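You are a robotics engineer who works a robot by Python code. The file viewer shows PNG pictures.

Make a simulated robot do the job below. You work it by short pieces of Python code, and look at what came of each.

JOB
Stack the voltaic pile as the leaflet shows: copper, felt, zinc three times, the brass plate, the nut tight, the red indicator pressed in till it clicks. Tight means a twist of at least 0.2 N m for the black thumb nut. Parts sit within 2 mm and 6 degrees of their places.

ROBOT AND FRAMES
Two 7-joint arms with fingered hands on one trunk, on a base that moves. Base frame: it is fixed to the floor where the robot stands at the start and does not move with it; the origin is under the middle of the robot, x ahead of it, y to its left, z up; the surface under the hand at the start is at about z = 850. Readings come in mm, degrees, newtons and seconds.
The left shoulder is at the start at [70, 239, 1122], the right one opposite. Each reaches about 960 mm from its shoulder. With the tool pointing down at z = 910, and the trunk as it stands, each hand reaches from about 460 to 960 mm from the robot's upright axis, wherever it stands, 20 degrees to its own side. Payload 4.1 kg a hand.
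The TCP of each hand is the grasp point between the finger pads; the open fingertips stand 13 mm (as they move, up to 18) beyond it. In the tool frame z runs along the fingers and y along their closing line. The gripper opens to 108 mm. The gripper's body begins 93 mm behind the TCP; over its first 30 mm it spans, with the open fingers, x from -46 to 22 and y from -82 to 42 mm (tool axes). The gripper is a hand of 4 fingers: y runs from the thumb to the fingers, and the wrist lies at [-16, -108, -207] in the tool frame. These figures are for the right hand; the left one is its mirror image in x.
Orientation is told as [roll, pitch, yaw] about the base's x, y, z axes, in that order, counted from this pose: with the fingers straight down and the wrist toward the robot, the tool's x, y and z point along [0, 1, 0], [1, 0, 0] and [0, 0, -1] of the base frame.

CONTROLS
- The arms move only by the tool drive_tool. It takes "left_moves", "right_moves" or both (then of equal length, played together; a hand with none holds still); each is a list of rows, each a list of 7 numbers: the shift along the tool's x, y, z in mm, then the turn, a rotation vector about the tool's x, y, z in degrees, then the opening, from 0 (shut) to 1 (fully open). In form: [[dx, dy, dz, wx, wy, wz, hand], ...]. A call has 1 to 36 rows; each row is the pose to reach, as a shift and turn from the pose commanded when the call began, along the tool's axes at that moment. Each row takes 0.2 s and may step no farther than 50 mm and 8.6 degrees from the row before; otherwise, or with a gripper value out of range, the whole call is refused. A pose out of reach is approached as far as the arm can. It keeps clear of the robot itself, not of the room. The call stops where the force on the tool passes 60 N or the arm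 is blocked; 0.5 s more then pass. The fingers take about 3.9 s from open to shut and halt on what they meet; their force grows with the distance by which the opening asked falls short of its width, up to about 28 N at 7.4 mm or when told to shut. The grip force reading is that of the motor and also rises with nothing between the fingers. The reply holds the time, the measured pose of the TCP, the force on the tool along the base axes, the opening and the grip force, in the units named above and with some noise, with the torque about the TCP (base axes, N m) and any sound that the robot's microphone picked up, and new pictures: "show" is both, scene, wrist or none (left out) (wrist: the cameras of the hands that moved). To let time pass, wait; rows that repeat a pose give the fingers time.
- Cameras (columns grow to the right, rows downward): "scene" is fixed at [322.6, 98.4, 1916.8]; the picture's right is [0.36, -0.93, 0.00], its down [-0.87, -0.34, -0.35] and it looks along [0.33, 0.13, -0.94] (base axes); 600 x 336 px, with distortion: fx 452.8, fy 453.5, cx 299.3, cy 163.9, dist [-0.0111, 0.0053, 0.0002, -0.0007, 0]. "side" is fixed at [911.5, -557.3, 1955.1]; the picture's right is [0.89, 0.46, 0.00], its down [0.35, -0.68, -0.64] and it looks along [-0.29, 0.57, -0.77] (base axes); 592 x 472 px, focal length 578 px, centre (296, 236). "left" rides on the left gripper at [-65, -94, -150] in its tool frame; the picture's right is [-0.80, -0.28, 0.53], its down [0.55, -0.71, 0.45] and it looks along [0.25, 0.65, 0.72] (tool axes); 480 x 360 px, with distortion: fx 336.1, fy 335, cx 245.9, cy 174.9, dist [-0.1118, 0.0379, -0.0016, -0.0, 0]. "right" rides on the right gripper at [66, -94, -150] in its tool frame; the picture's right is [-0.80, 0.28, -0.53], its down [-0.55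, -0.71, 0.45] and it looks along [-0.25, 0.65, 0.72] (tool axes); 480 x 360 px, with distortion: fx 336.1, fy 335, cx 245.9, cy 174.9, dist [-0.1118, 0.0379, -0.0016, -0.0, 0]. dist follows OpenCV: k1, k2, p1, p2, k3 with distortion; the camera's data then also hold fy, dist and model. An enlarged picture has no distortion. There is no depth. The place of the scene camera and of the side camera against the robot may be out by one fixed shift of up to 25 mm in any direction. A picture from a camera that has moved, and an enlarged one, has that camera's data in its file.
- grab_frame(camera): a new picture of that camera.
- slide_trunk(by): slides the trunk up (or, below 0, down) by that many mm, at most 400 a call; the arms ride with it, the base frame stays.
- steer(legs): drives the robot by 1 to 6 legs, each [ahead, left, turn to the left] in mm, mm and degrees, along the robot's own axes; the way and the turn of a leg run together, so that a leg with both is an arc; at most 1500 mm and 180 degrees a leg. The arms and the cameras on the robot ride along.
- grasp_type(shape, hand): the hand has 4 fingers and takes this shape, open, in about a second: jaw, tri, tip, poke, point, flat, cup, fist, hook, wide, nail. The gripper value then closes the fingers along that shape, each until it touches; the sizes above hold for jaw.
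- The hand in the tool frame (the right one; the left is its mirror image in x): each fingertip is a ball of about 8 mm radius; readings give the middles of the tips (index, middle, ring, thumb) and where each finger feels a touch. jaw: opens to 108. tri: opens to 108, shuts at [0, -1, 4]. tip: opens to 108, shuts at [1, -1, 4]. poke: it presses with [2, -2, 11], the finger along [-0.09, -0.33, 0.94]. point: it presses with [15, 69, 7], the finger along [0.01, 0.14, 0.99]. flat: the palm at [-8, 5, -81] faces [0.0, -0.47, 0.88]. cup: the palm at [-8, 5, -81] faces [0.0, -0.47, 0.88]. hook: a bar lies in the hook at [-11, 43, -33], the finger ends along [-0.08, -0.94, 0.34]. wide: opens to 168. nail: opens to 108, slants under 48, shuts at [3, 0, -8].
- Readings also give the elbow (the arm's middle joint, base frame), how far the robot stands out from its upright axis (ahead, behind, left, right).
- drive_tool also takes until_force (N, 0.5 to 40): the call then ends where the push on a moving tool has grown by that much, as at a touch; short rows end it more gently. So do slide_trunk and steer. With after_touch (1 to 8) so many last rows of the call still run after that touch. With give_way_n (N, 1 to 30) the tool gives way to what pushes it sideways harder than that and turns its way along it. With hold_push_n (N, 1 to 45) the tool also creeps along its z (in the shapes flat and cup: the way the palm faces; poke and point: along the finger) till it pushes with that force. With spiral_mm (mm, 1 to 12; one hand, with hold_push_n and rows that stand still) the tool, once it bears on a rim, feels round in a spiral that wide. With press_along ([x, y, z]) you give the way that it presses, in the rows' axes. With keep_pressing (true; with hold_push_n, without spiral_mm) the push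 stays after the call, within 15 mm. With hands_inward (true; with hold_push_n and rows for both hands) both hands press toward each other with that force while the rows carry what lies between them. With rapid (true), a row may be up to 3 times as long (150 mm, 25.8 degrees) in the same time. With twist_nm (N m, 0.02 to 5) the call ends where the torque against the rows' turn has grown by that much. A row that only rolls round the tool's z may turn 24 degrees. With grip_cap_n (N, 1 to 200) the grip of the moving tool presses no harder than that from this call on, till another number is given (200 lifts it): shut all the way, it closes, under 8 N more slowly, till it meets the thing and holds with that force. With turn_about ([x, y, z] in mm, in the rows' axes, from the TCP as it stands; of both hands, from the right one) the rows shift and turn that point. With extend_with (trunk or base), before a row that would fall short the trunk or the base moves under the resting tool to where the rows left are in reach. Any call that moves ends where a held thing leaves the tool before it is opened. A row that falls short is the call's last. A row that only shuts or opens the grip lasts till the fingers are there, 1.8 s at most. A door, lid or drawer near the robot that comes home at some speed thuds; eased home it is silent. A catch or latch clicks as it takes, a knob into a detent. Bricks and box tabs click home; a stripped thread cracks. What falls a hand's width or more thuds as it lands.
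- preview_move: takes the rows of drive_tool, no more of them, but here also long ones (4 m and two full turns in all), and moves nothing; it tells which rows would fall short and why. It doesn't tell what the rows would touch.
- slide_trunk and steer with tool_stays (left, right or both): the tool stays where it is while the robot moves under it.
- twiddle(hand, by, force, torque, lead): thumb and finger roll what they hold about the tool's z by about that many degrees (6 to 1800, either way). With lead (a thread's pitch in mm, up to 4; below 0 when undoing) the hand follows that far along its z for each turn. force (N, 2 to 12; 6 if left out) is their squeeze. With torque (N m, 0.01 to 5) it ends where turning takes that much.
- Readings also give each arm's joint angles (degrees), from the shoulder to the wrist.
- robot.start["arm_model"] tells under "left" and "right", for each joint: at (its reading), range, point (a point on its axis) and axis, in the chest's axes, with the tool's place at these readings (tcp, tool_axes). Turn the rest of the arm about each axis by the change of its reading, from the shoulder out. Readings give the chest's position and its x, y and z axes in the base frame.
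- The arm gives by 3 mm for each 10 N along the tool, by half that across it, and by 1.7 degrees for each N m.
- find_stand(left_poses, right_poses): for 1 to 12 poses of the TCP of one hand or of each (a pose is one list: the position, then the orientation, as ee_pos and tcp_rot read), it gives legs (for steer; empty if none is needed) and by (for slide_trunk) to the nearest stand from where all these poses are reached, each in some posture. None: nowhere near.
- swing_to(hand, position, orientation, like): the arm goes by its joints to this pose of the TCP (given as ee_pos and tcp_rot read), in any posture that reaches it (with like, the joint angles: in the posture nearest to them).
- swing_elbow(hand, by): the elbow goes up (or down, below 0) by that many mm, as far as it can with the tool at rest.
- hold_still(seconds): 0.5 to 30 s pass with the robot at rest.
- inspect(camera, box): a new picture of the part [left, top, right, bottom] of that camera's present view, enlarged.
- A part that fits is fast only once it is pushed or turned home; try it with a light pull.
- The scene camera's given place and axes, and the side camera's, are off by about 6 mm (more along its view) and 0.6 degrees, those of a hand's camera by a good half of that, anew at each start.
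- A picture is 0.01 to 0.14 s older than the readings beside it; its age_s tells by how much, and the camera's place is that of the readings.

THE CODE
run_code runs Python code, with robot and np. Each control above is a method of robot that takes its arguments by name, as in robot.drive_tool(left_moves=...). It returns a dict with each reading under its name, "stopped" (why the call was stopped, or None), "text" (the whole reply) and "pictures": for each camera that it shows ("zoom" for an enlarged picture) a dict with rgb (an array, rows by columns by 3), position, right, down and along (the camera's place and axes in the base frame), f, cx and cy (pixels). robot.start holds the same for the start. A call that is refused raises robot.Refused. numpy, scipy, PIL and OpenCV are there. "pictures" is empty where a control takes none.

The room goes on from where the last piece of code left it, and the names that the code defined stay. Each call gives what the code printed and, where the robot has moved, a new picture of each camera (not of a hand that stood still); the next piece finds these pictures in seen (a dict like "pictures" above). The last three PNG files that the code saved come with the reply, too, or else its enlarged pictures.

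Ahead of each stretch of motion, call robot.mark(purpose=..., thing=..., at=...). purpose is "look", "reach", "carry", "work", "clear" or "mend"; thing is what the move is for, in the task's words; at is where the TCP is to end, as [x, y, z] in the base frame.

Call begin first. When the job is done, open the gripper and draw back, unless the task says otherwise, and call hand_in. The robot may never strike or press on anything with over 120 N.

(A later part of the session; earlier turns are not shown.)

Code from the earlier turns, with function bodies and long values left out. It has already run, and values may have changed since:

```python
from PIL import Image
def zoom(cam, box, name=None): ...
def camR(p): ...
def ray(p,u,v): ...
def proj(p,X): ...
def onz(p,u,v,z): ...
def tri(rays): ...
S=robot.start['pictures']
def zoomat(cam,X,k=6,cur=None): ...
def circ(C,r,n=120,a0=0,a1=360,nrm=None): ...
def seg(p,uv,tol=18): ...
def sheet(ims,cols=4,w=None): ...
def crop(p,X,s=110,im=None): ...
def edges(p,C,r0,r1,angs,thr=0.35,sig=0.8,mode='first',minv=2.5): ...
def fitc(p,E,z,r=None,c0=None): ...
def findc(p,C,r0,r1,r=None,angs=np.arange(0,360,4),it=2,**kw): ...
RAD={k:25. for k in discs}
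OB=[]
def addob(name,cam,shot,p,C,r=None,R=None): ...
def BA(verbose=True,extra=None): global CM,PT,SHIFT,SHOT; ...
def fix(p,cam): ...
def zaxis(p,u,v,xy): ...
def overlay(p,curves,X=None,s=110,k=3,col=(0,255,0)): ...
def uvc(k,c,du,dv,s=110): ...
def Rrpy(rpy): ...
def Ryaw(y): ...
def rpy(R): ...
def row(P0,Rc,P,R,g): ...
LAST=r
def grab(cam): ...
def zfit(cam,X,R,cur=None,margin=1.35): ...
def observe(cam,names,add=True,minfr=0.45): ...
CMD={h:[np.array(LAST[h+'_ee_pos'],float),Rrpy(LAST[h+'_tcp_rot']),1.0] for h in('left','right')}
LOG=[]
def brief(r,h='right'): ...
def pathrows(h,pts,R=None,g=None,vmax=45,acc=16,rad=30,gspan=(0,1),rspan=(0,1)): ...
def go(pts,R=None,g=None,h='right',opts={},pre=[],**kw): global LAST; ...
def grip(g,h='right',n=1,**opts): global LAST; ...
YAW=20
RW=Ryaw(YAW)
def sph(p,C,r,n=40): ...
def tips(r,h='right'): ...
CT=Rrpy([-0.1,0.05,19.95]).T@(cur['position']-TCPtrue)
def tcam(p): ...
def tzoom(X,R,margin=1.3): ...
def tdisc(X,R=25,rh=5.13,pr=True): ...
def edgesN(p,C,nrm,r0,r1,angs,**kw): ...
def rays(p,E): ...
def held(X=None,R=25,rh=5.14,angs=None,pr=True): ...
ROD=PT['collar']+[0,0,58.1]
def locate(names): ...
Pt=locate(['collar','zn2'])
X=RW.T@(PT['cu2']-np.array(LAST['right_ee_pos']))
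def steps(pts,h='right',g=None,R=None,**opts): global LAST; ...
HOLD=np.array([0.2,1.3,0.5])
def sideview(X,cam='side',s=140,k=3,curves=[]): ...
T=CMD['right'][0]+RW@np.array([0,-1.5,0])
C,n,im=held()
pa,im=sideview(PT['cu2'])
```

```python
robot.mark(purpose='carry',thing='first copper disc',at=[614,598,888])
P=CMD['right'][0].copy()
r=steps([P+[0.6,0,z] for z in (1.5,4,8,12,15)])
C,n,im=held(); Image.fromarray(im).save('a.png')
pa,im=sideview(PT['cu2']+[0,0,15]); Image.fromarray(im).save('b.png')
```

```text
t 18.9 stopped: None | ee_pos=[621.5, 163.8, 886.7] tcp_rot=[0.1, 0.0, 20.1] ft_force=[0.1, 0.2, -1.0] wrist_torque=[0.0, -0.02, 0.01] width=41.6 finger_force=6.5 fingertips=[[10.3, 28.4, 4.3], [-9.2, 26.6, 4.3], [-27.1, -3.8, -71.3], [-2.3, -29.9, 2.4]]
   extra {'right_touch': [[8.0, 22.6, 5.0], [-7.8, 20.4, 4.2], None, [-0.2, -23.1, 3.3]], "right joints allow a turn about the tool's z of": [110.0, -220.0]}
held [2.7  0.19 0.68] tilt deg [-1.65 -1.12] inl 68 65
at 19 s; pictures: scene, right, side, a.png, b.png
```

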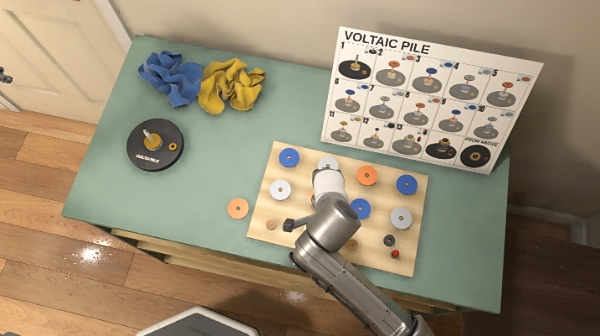

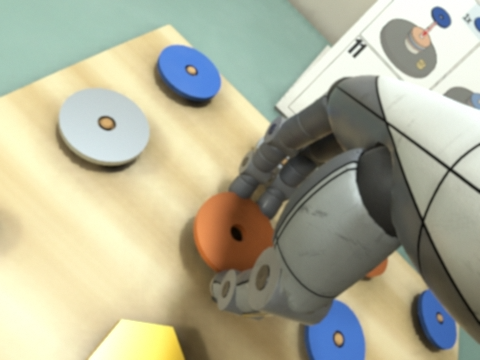

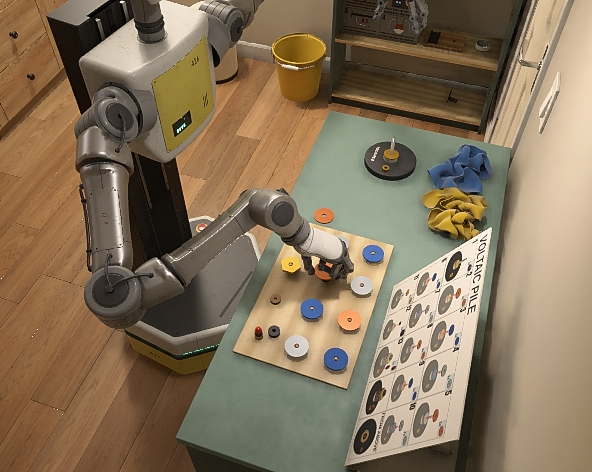

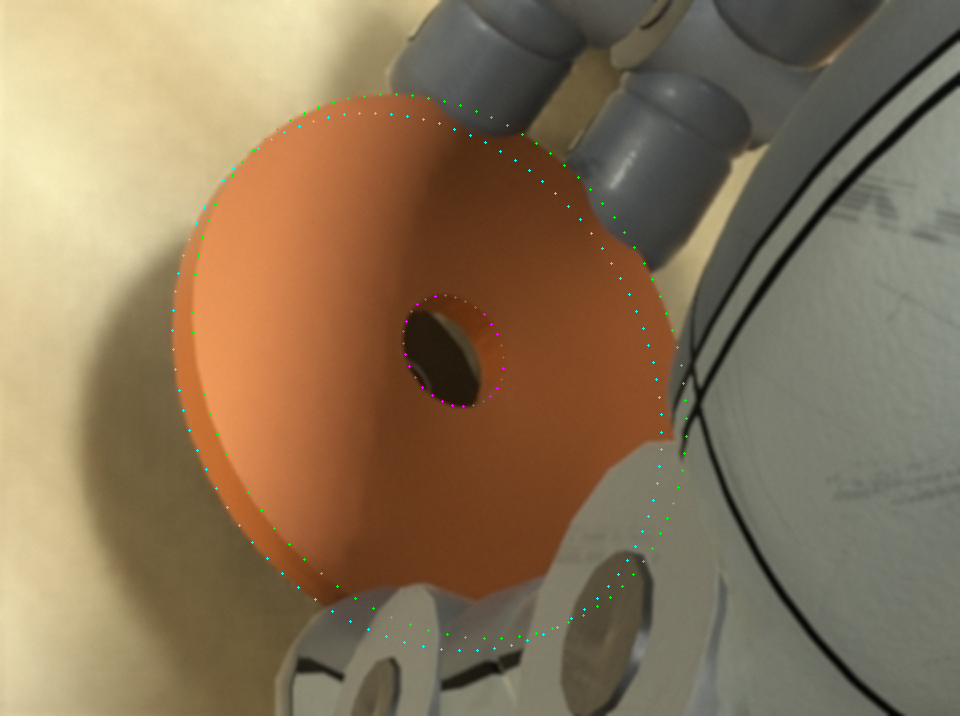

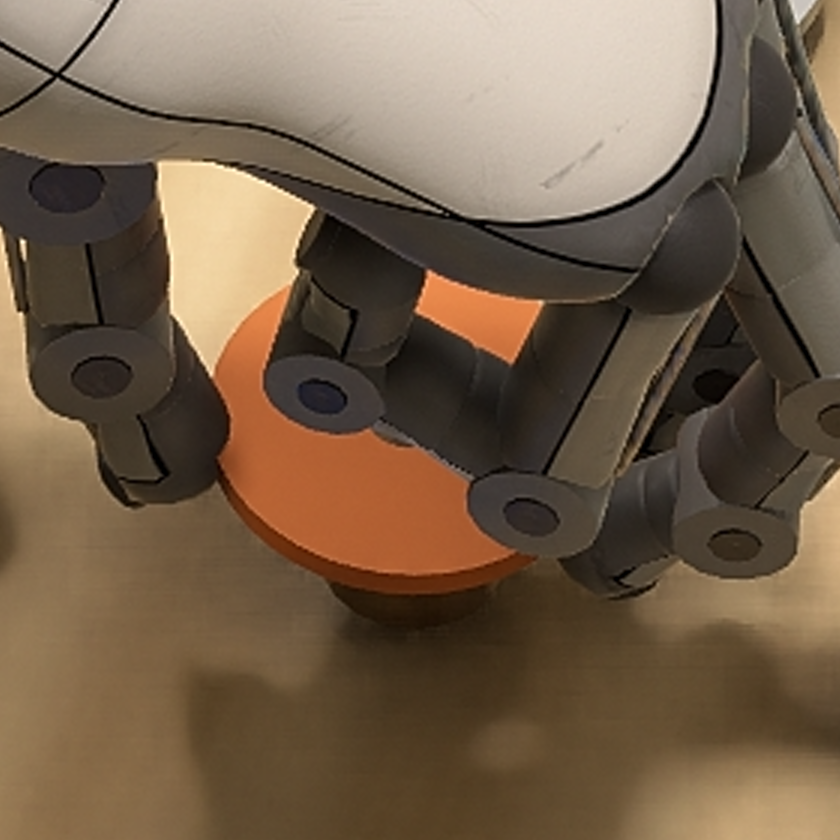

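```python
r=robot.hold_still(seconds=0.5); LAST=r; brief(r)
C,n,im=held(); Image.fromarray(im).save('a.png')
```

```text
t 19.4 stopped: None | ee_pos=[621.6, 163.6, 886.7] tcp_rot=[0.1, -0.1, 20.1] ft_force=[0.3, -0.1, -1.8] wrist_torque=[0.02, -0.02, 0.0] width=42.2 finger_force=7.5 fingertips=[[10.3, 28.4, 4.3], [-9.2, 26.6, 4.3], [-27.1, -3.8, -71.3], [-2.3, -29.9, 2.4]]
   extra {'left_mean force': [0.15, 0.16, -0.03], 'right_mean force': [0.04, 0.05, -0.8], 'right_touch': [[8.1, 22.9, 4.0], [-8.3, 20.4, 4.2], None, [-1.9, -23.7, 3.5]]}
held [2.59 0.25 0.87] tilt deg [-1.83 -1.04] inl 66 63
at 19 s; pictures: scene, side, a.png
```

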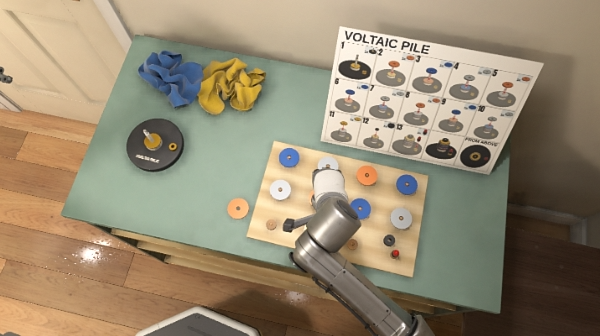

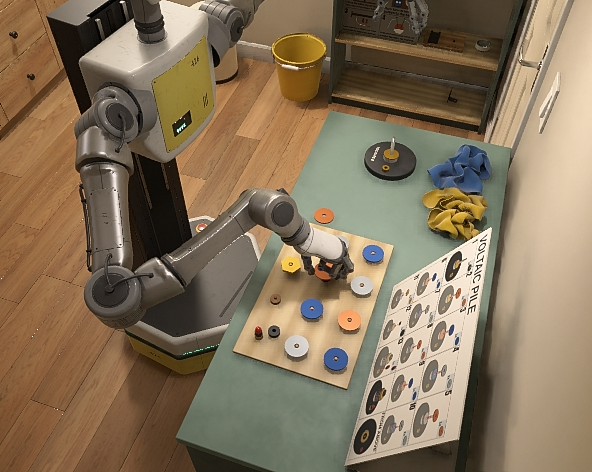

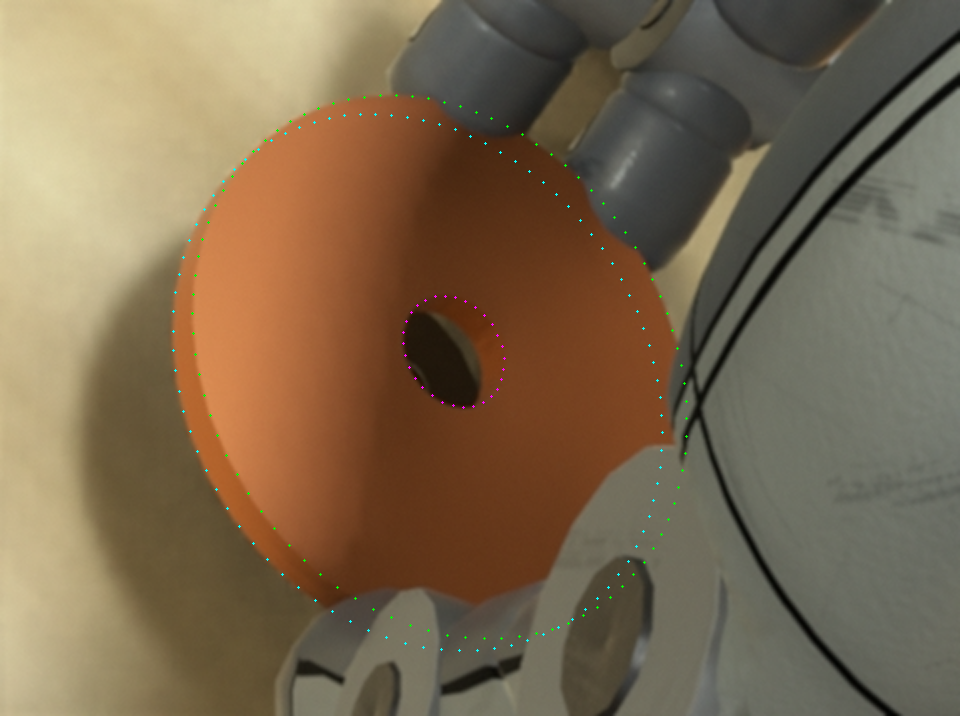

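```python
P=CMD['right'][0].copy(); T=np.array([615,595.8,952.])
r=go([P+[0,0,25],[*(T[:2]*0.75+P[:2]*0.25),964],[T[0],T[1],964],T],rad=[20,60,10],acc=8,vmax=40)
def rodfit(pr=True):
    "collar centre in the tool frame"
    Rm=CMD['right'][1]; X=Rm.T@(PT['collar']-np.array(LAST['right_ee_pos'])); p,raw=tzoom(X,20,1.5)
    C,rr,E,fr=findc(p,X,14,26,thr=0.2,r=20,it=3); C,rr,E,fr=findc(p,C,18,22,thr=0.2)
    Cz=CT+(C-CT)*20/rr
    if pr: print('collar',C,'by size',Cz,len(E))
    return C,Cz,overlay(p,[np.array([onz(p,u,v,C[2]) for u,v in E])],k=2)
if not r['stopped']:
    C,n,im=held(); C1,Cz,im2=rodfit()
    Image.fromarray(sheet([im,im2],2)).save('a.png')
    pa,im=sideview(ROD-[0,0,15]); Image.fromarray(im).save('b.png'); print(r['right_joint angles'])
```

```text
t 23.3 stopped: None | ee_pos=[613.4, 598.4, 950.8] tcp_rot=[0.1, 0.0, 20.1] ft_force=[-0.6, -0.3, -0.2] wrist_torque=[0.03, -0.05, -0.03] width=41.6 finger_force=7.0 fingertips=[[10.3, 28.4, 4.3], [-9.2, 26.6, 4.3], [-27.4, -5.9, -67.5], [-2.3, -29.9, 2.4]]
   extra {'right_touch': [[8.2, 23.2, 3.8], [-8.1, 21.0, 3.8], None, [-1.6, -23.8, 3.3]], "right joints allow a turn about the tool's z of": [60.0, -120.0]}
held [2.64 0.08 1.1 ] tilt deg [-1.82 -0.7 ] inl 65 71
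collar [ 1.29 -0.21 67.62] by size [ 0.81  0.52 69.27] 67
[82.9, 7.0, -66.0, 93.3, 44.2, -90.2, 76.4]
at 23 s; pictures: scene, right, side, a.png, b.png
```

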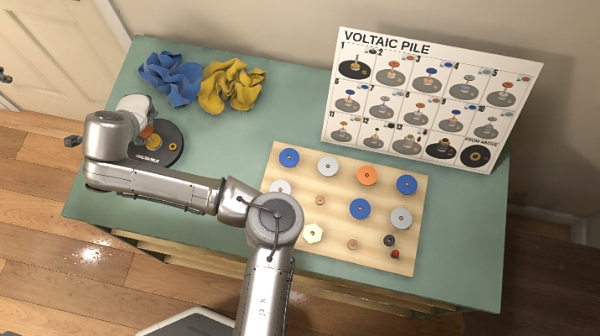

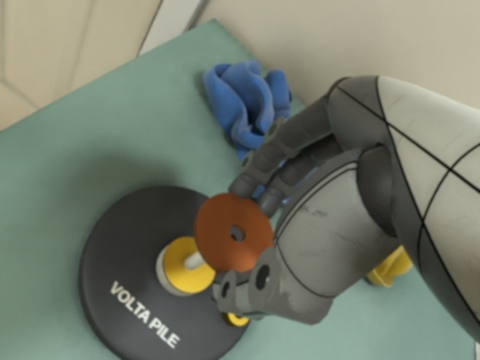

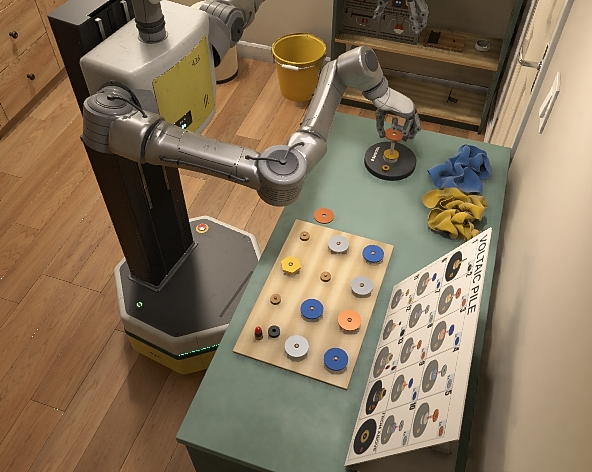

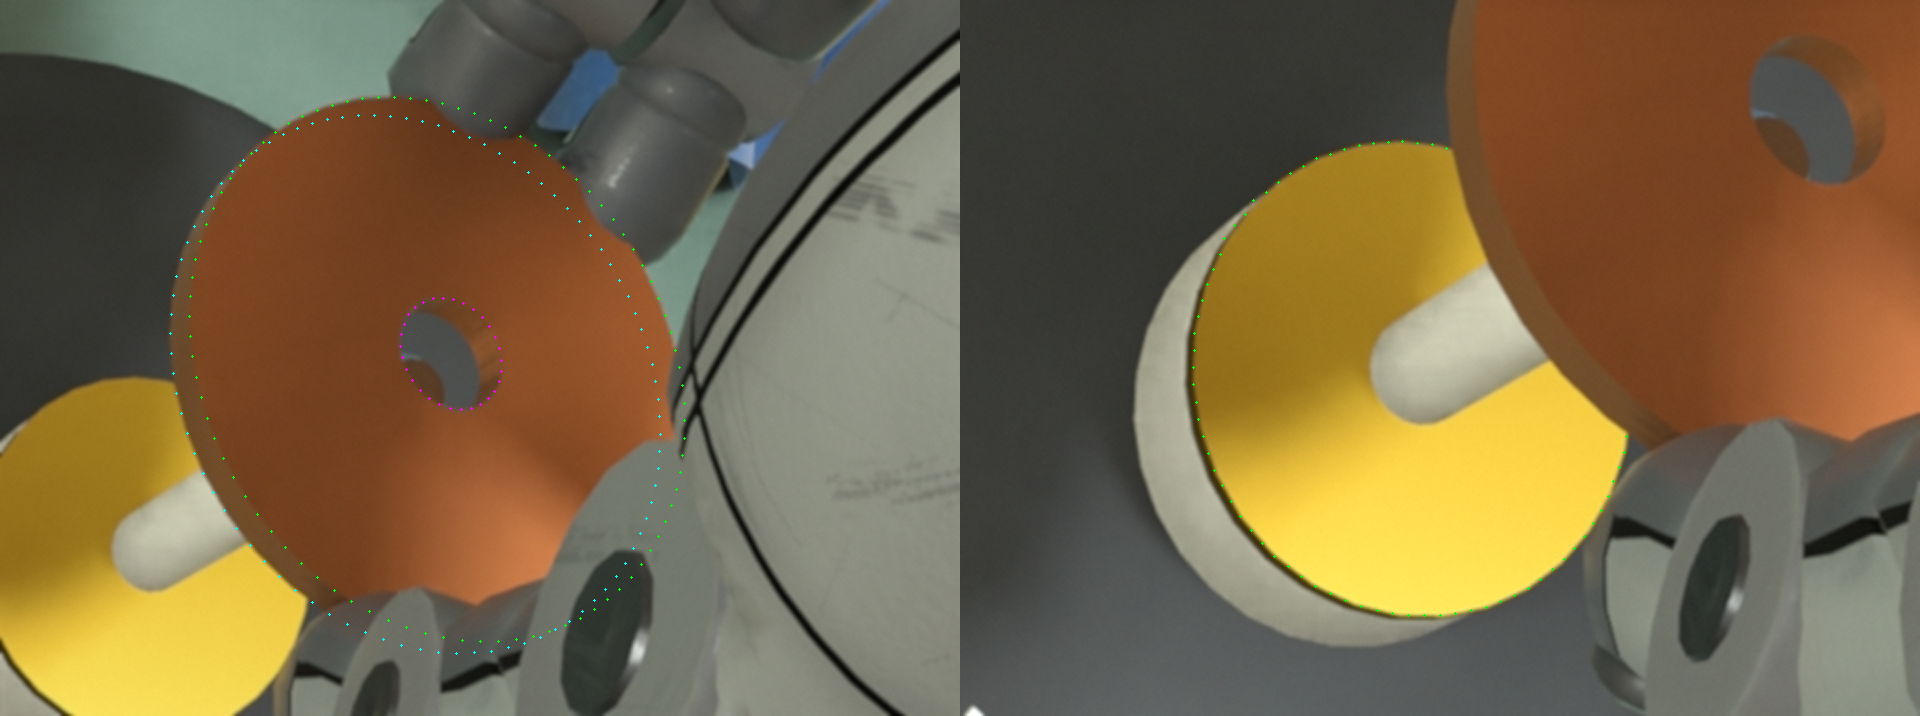

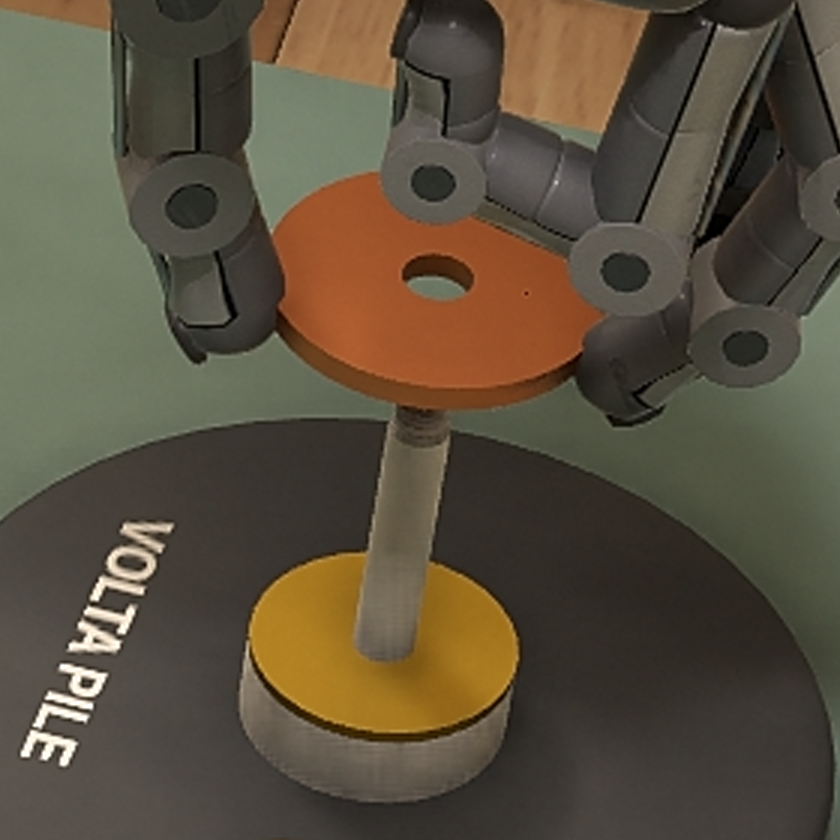

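```python
def statichole(cam,H0,rh=5.14):
    p=fix(zoomat(cam,H0,cur=fix(S[cam],cam)),cam)
    Ch,r2,Eh,fr=findc(p,H0,rh+3,rh-2,thr=0.25,it=3,r=rh); Ch,r2,Eh,fr=findc(p,Ch,rh+1.5,rh-1.2,thr=0.25)
    return p,Ch,r2,len(Eh)
def align(C,Cz,ref=None,pr=True,rh=5.14):
    "world place of the held part's hole (top face): hand camera (against ref) fused with the side camera"
    ref=PT['collar'] if ref is None else ref
    Rm=Rrpy(LAST['right_tcp_rot']); H0=ref+Rm@(C-Cz); d=Rm@(C-CT); d/=np.linalg.norm(d)
    A=(np.eye(3)-np.outer(d,d))/0.3**2+np.outer(d,d)/1.0**2; b=A@H0
    p,Ch,r2,nE=statichole('side',H0,rh)
    if nE>50 and abs(r2-rh)<0.3:
        d=Ch-p['position']; d/=np.linalg.norm(d); M=(np.eye(3)-np.outer(d,d))/0.2**2; A=A+M; b=b+M@Ch
    H=np.linalg.solve(A,b)
    if pr: print('hand',H0-ROD,'side',Ch-ROD,round(r2,2),nE,'fused',H-ROD)
    return H
H=align(C,Cz)
pa,im=sideview(ROD,'scene'); Image.fromarray(im).save('b.png')
p,Ch,r2,nE=statichole('scene',H); print(Ch-ROD,r2,nE)
observe('side',['collar','sock'],add=False);
```

```text
hand [-1.    1.45 10.07] side [-1.56  2.11 10.07] 5.13 88 fused [-1.39  1.53 10.54]
[-1.21  2.12 10.54] 5.662496303911372 48
collar side dev [ 0.02 -0.01] r 20.04 fr 0.90
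sock side dev [ 0.05 -0.01] r 9.07 fr 1.00
at 23 s; pictures: b.png
```

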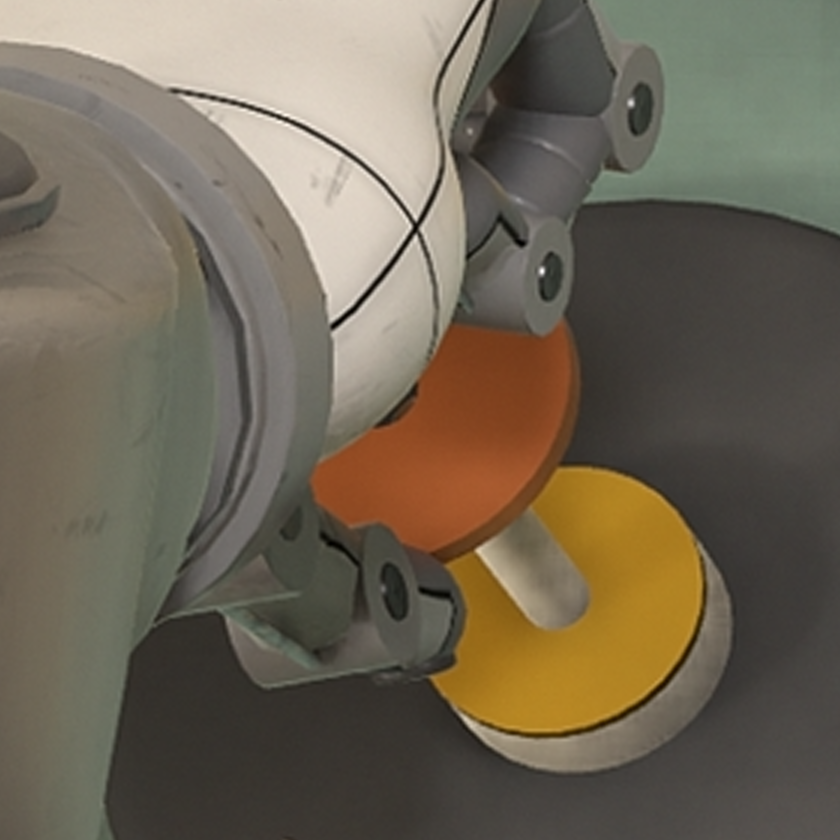

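```python
T=CMD['right'][0]+(ROD-H)   # disc top level with rod top
r=steps([T+[0,0,z] for z in (8.5,6.5,5,3.5,1.5,-1,-4)],until_force=2.5)
def look2():
    global C,n,Cz
    p,raw=tzoom(HOLD,25); C1,Cz,im2=rodfit()
    pa,im=sideview(np.array(LAST['right_ee_pos'])-[0,0,10],s=119)
    Image.fromarray(sheet([overlay(p,[circ(C,25,60,nrm=n),circ(C,5.14,20,nrm=n)],k=2),im],2)).save('a.png')
look2(); print('hole-rod',Rrpy(LAST['right_tcp_rot'])@(C-Cz))
```

```text
t 25.2 stopped: None | ee_pos=[616.1, 594.8, 937.6] tcp_rot=[0.1, -0.1, 20.1] ft_force=[-0.1, 0.1, -0.7] wrist_torque=[0.02, -0.02, 0.01] width=41.3 finger_force=6.9 fingertips=[[10.7, 29.2, 5.5], [-10.2, 27.3, 4.4], [-26.6, -4.8, -70.6], [-2.3, -29.9, 2.4]]
   extra {'right_touch': [[8.2, 23.1, 3.3], [-6.7, 21.0, 4.6], None, [-1.2, -24.0, 2.7]], "right joints allow a turn about the tool's z of": [60.0, -120.0]}
collar [ 4.32 -1.68 54.42] by size [ 4.01 -1.19 55.48] 56
hole-rod [ 1.6  -0.97 54.38]
at 25 s; pictures: scene, right, side, a.png
```

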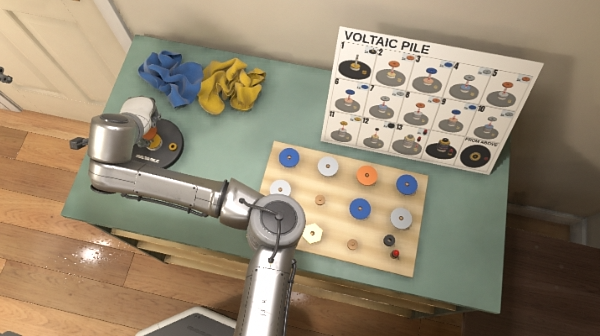

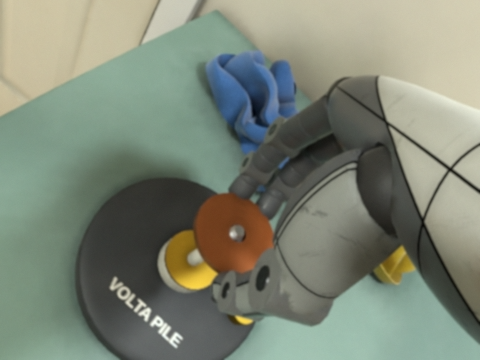

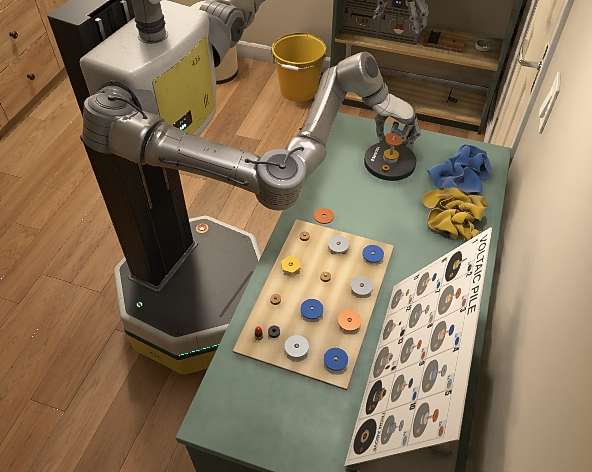

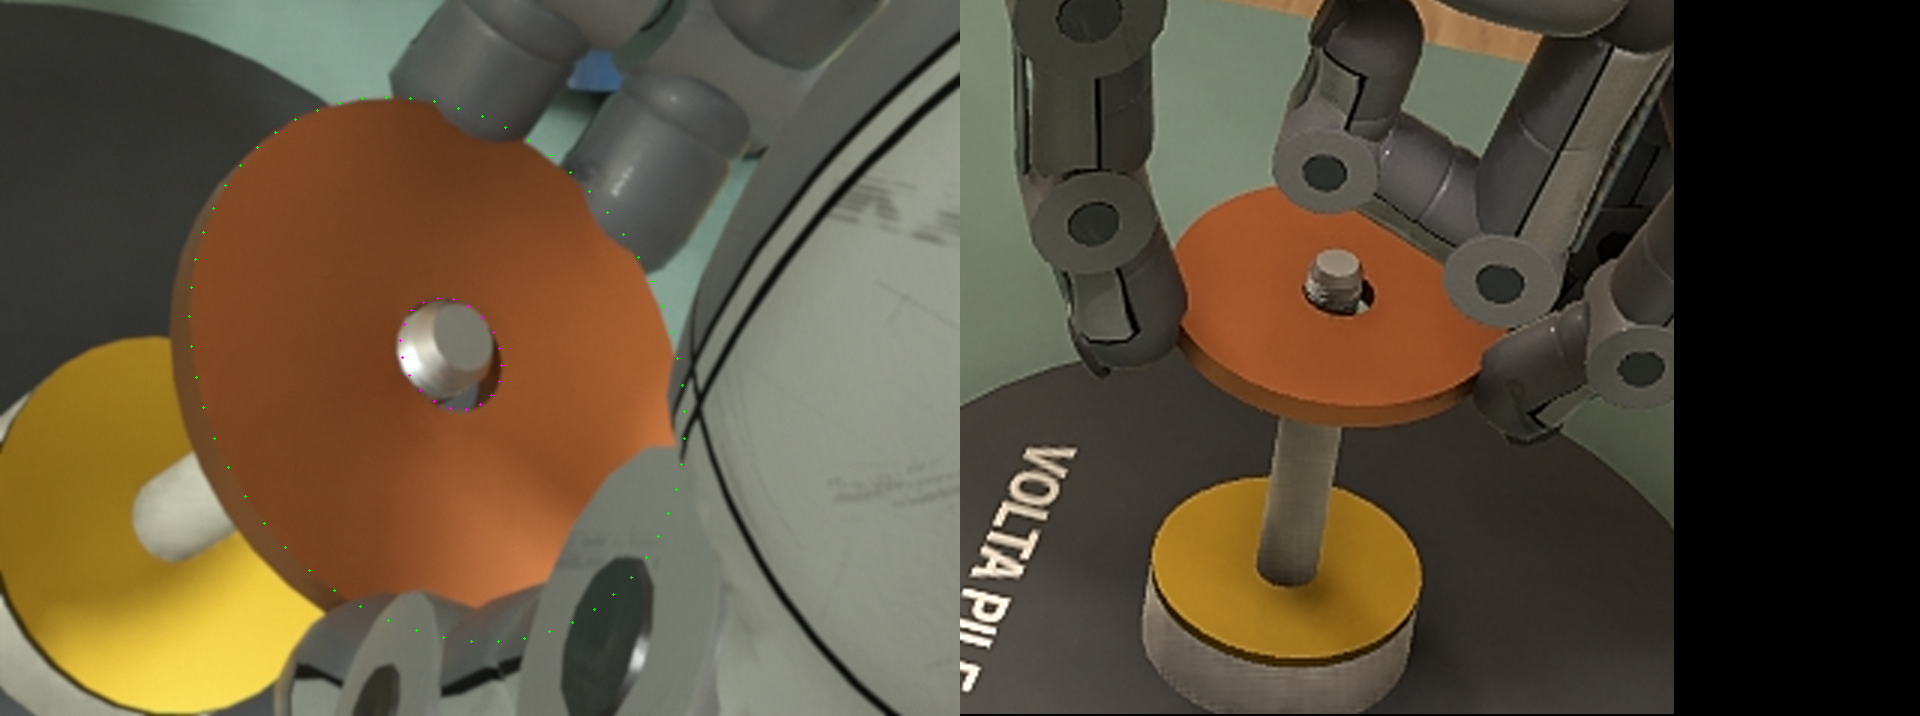

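```python
T=CMD['right'][0]+[-0.9,0.7,-50.3]
r=steps([T+[0,0,z] for z in (47,44,41.5,39,35,30,25,20,15,10,6,3,1.2,0.3)],until_force=3)
look2(); print('hole-rod',Rrpy(LAST['right_tcp_rot'])@(C-Cz),T)
```

```text
t 28.5 stopped: None | ee_pos=[613.8, 595.9, 887.6] tcp_rot=[0.1, -0.1, 20.1] ft_force=[0.8, 0.1, -0.2] wrist_torque=[0.01, 0.0, -0.02] width=41.2 finger_force=4.3 fingertips=[[10.5, 28.8, 3.7], [-10.2, 27.3, 4.4], [-26.5, -4.7, -68.2], [-2.3, -29.9, 2.4]]
   extra {'right_touch': [[8.9, 22.5, 4.0], [-7.8, 21.5, 3.8], None, [-1.3, -23.9, 2.7]], "right joints allow a turn about the tool's z of": [60.0, -120.0]}
collar [ 4.84 -1.54  4.42] by size [ 7.03 -5.03 -1.26] 24
hole-rod [ 6.3  -2.36 -2.36] [615.49 594.97 887.16]
at 28 s; pictures: scene, right, side, a.png
```

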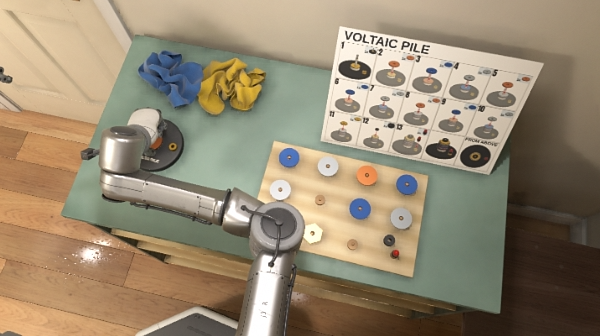

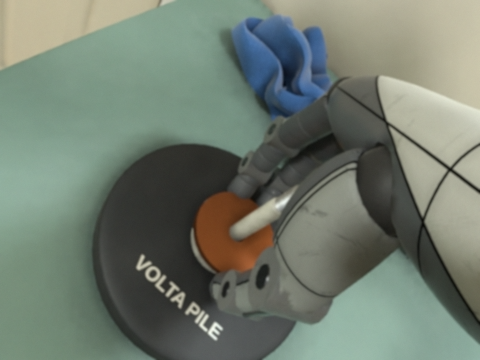

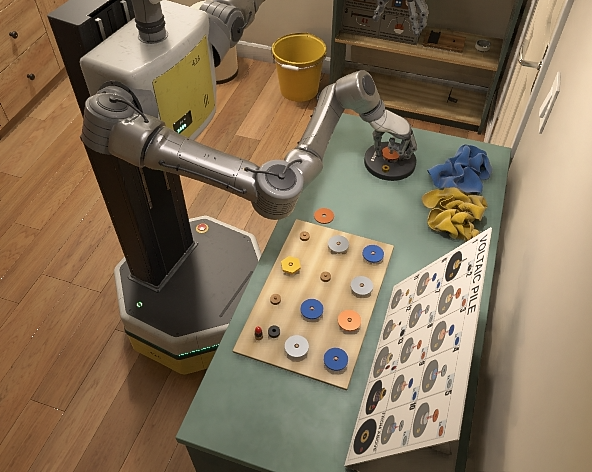

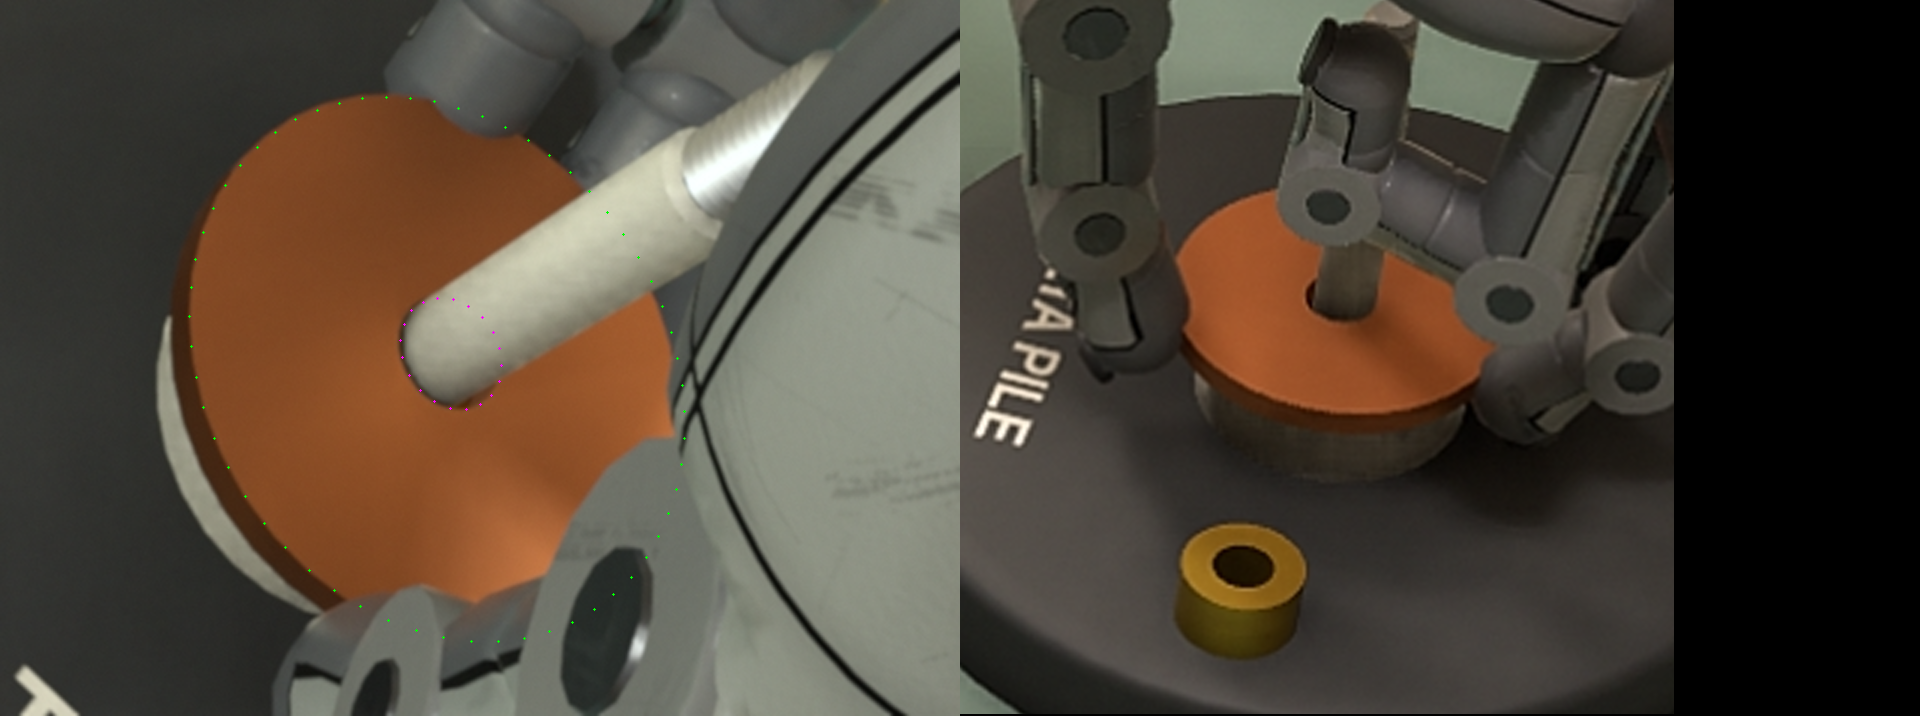

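```python
GO=65/108
def release_and_reach(k,what,prev,z=5,R=None,g=GO):
    robot.mark(purpose='clear',thing=prev,at=[*map(float,CMD['right'][0][:2]),965])
    grip(GO)
    P=CMD['right'][0].copy(); T=PT[k]+[-3,-1.5,z]
    robot.mark(purpose='reach',thing=what,at=[*map(float,PT[k])])
    r=go([[P[0],P[1],975],[T[0],T[1],935],T],R,g,rad=[18,35],acc=12,gspan=(0.3,0.7),rspan=(0.2,0.85))
    return r
def seedisc(k):
    X=CMD['right'][1].T@(PT[k]-np.array(LAST['right_ee_pos'])-[2,0.5,1])
    C,n,im=held(X); return C,n,im
r=release_and_reach('fe1','first felt disc','first copper disc')
C,n,im=seedisc('fe1'); pa,im2=sideview(ROD-[0,0,40],s=119)
Image.fromarray(sheet([im,im2],2)).save('a.png'); print(CMD['right'][0])
```

```text
t 30.0 stopped: None | ee_pos=[613.7, 595.8, 887.9] tcp_rot=[0.1, -0.1, 20.1] ft_force=[0.5, -0.5, -0.1] wrist_torque=[0.01, 0.0, -0.02] width=65.1 finger_force=0.1 fingertips=[[8.3, 40.3, 3.5], [-10.1, 39.8, 5.8], [-26.7, -7.1, -60.1], [-3.6, -39.5, 2.9]]
   extra {'left_mean force': [-0.08, 0.06, 0.07], 'right_mean force': [0.12, 0.04, -0.16], "right joints allow a turn about the tool's z of": [60.0, -120.0]}
t 33.3 stopped: None | ee_pos=[695.6, 271.3, 877.3] tcp_rot=[0.1, 0.0, 20.1] ft_force=[-0.8, 0.7, 0.6] wrist_torque=[0.01, -0.02, -0.02] width=65.4 finger_force=0.0 fingertips=[[8.3, 40.3, 3.5], [-10.1, 39.8, 5.8], [-27.2, -7.6, -60.4], [-3.8, -41.5, 2.9]]
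   extra {"right joints allow a turn about the tool's z of": [120.0, -210.0]}
held [-0.22  1.27  5.89] tilt deg [-0.47 -0.31] inl 86 64
[695.5  270.21 877.06]
at 33 s; pictures: scene, right, side, a.png
```

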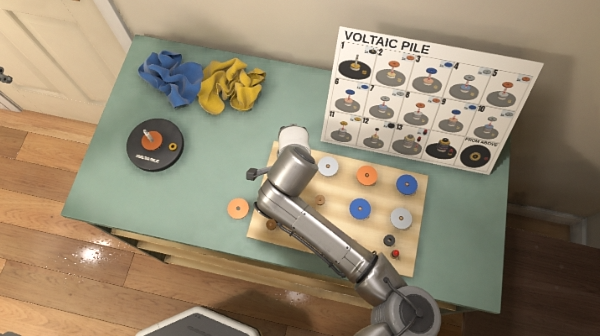

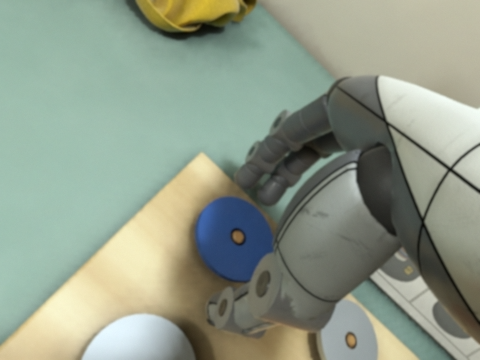

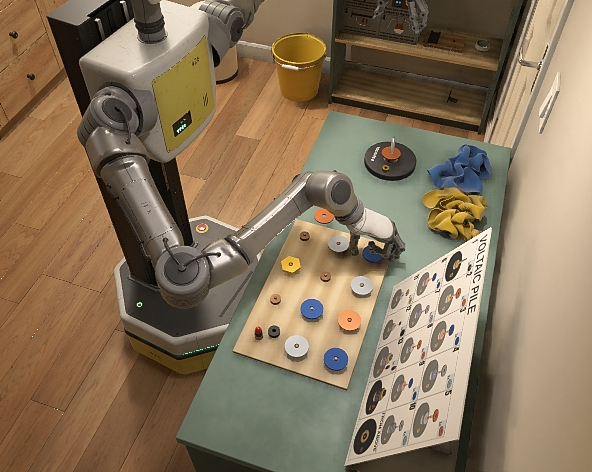

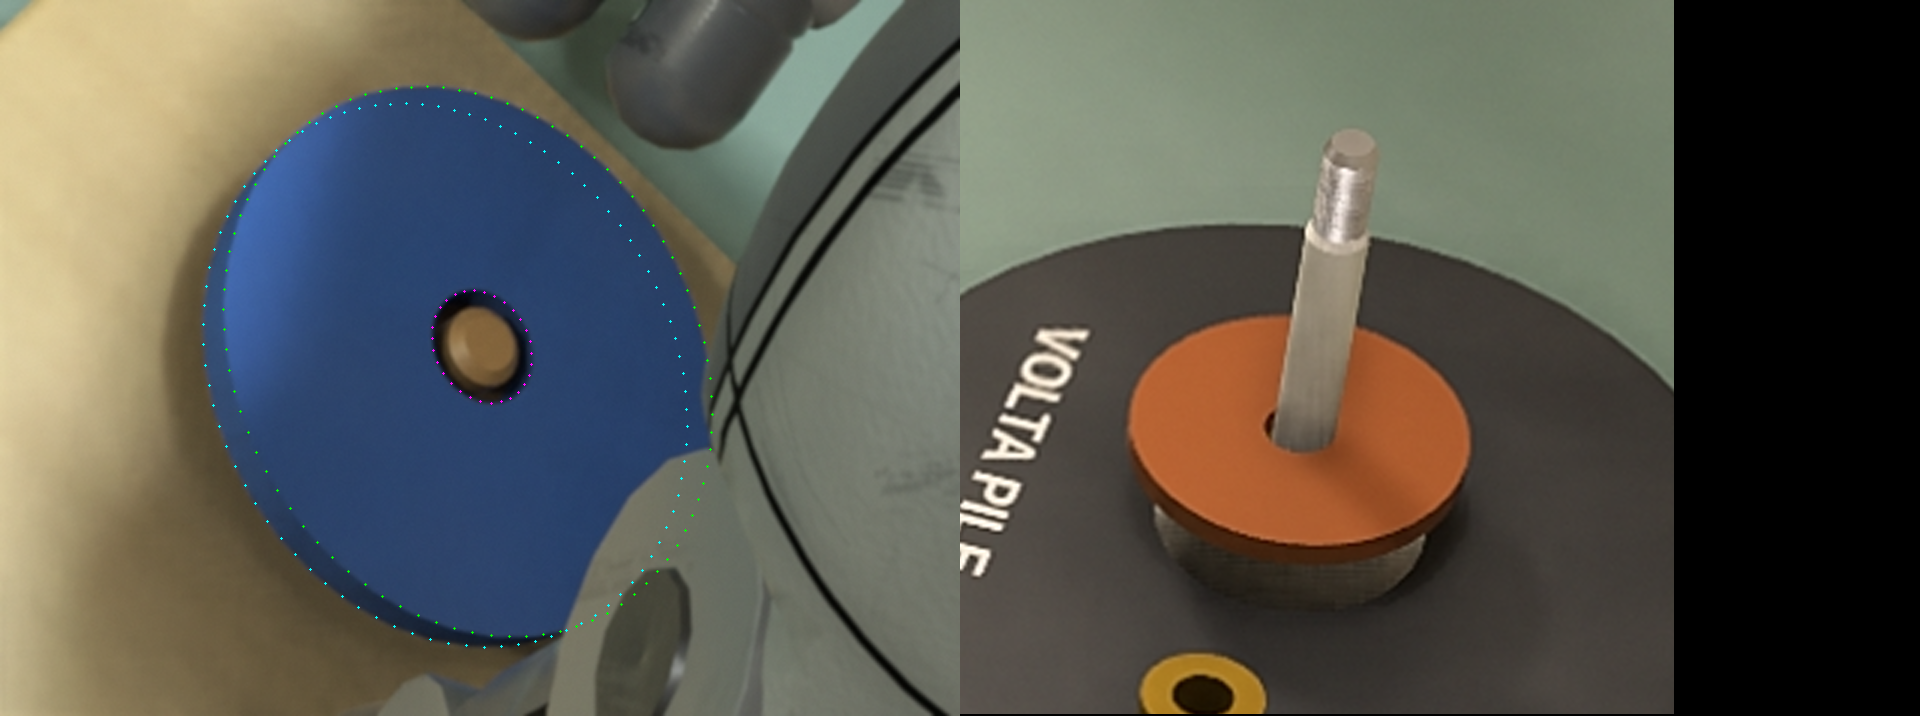

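```python
HOLD=np.array([0,0.7,0.4])
def take(C,cap=7,hold=None,gs=40/108,gm=58/108):
    global LAST
    hold=HOLD if hold is None else hold
    P0,Rc,g0=CMD['right']; e=np.array(LAST['right_ee_pos'])-P0
    T=P0+0.5*e+Rc@(C-hold)
    rows=[row(P0,Rc,T+[0,0,(P0[2]-T[2])*0.4],Rc,(g0+gm)/2),row(P0,Rc,T,Rc,gm),row(P0,Rc,T,Rc,gs),row(P0,Rc,T,Rc,gs)]
    r=robot.drive_tool(right_moves=rows,grip_cap_n=cap); LAST=r; LOG.append(r); brief(r); CMD['right']=[T,Rc,gs]; print('cmd',T)
    return r
r=take(C,6)
C,n,im=held(); pa,im2=sideview(PT['fe1'],s=119)
Image.fromarray(sheet([im,im2],2)).save('a.png')
```

```text
t 35.5 stopped: None | ee_pos=[698.0, 272.0, 871.2] tcp_rot=[0.1, -0.1, 20.1] ft_force=[0.6, 0.3, 0.7] wrist_torque=[-0.03, -0.04, -0.01] width=42.8 finger_force=6.3 fingertips=[[9.7, 28.9, 3.9], [-8.0, 28.9, 3.8], [-26.6, -6.9, -66.8], [-2.8, -31.4, 2.8]]
   extra {'left_mean force': [-0.06, -0.1, 0.17], 'right_mean force': [-0.1, 0.06, 0.66], 'right_touch': [[8.4, 24.3, 5.1], [-8.4, 23.2, 4.4], None, [-1.9, -25.7, 2.9]], "right joints allow a turn about the tool's z of": [120.0, -210.0]}
cmd [696.16 270.74 871.69]
held [-0.22  0.79 -0.42] tilt deg [ 0.53 -0.6 ] inl 68 69
at 35 s; pictures: scene, right, side, a.png
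```

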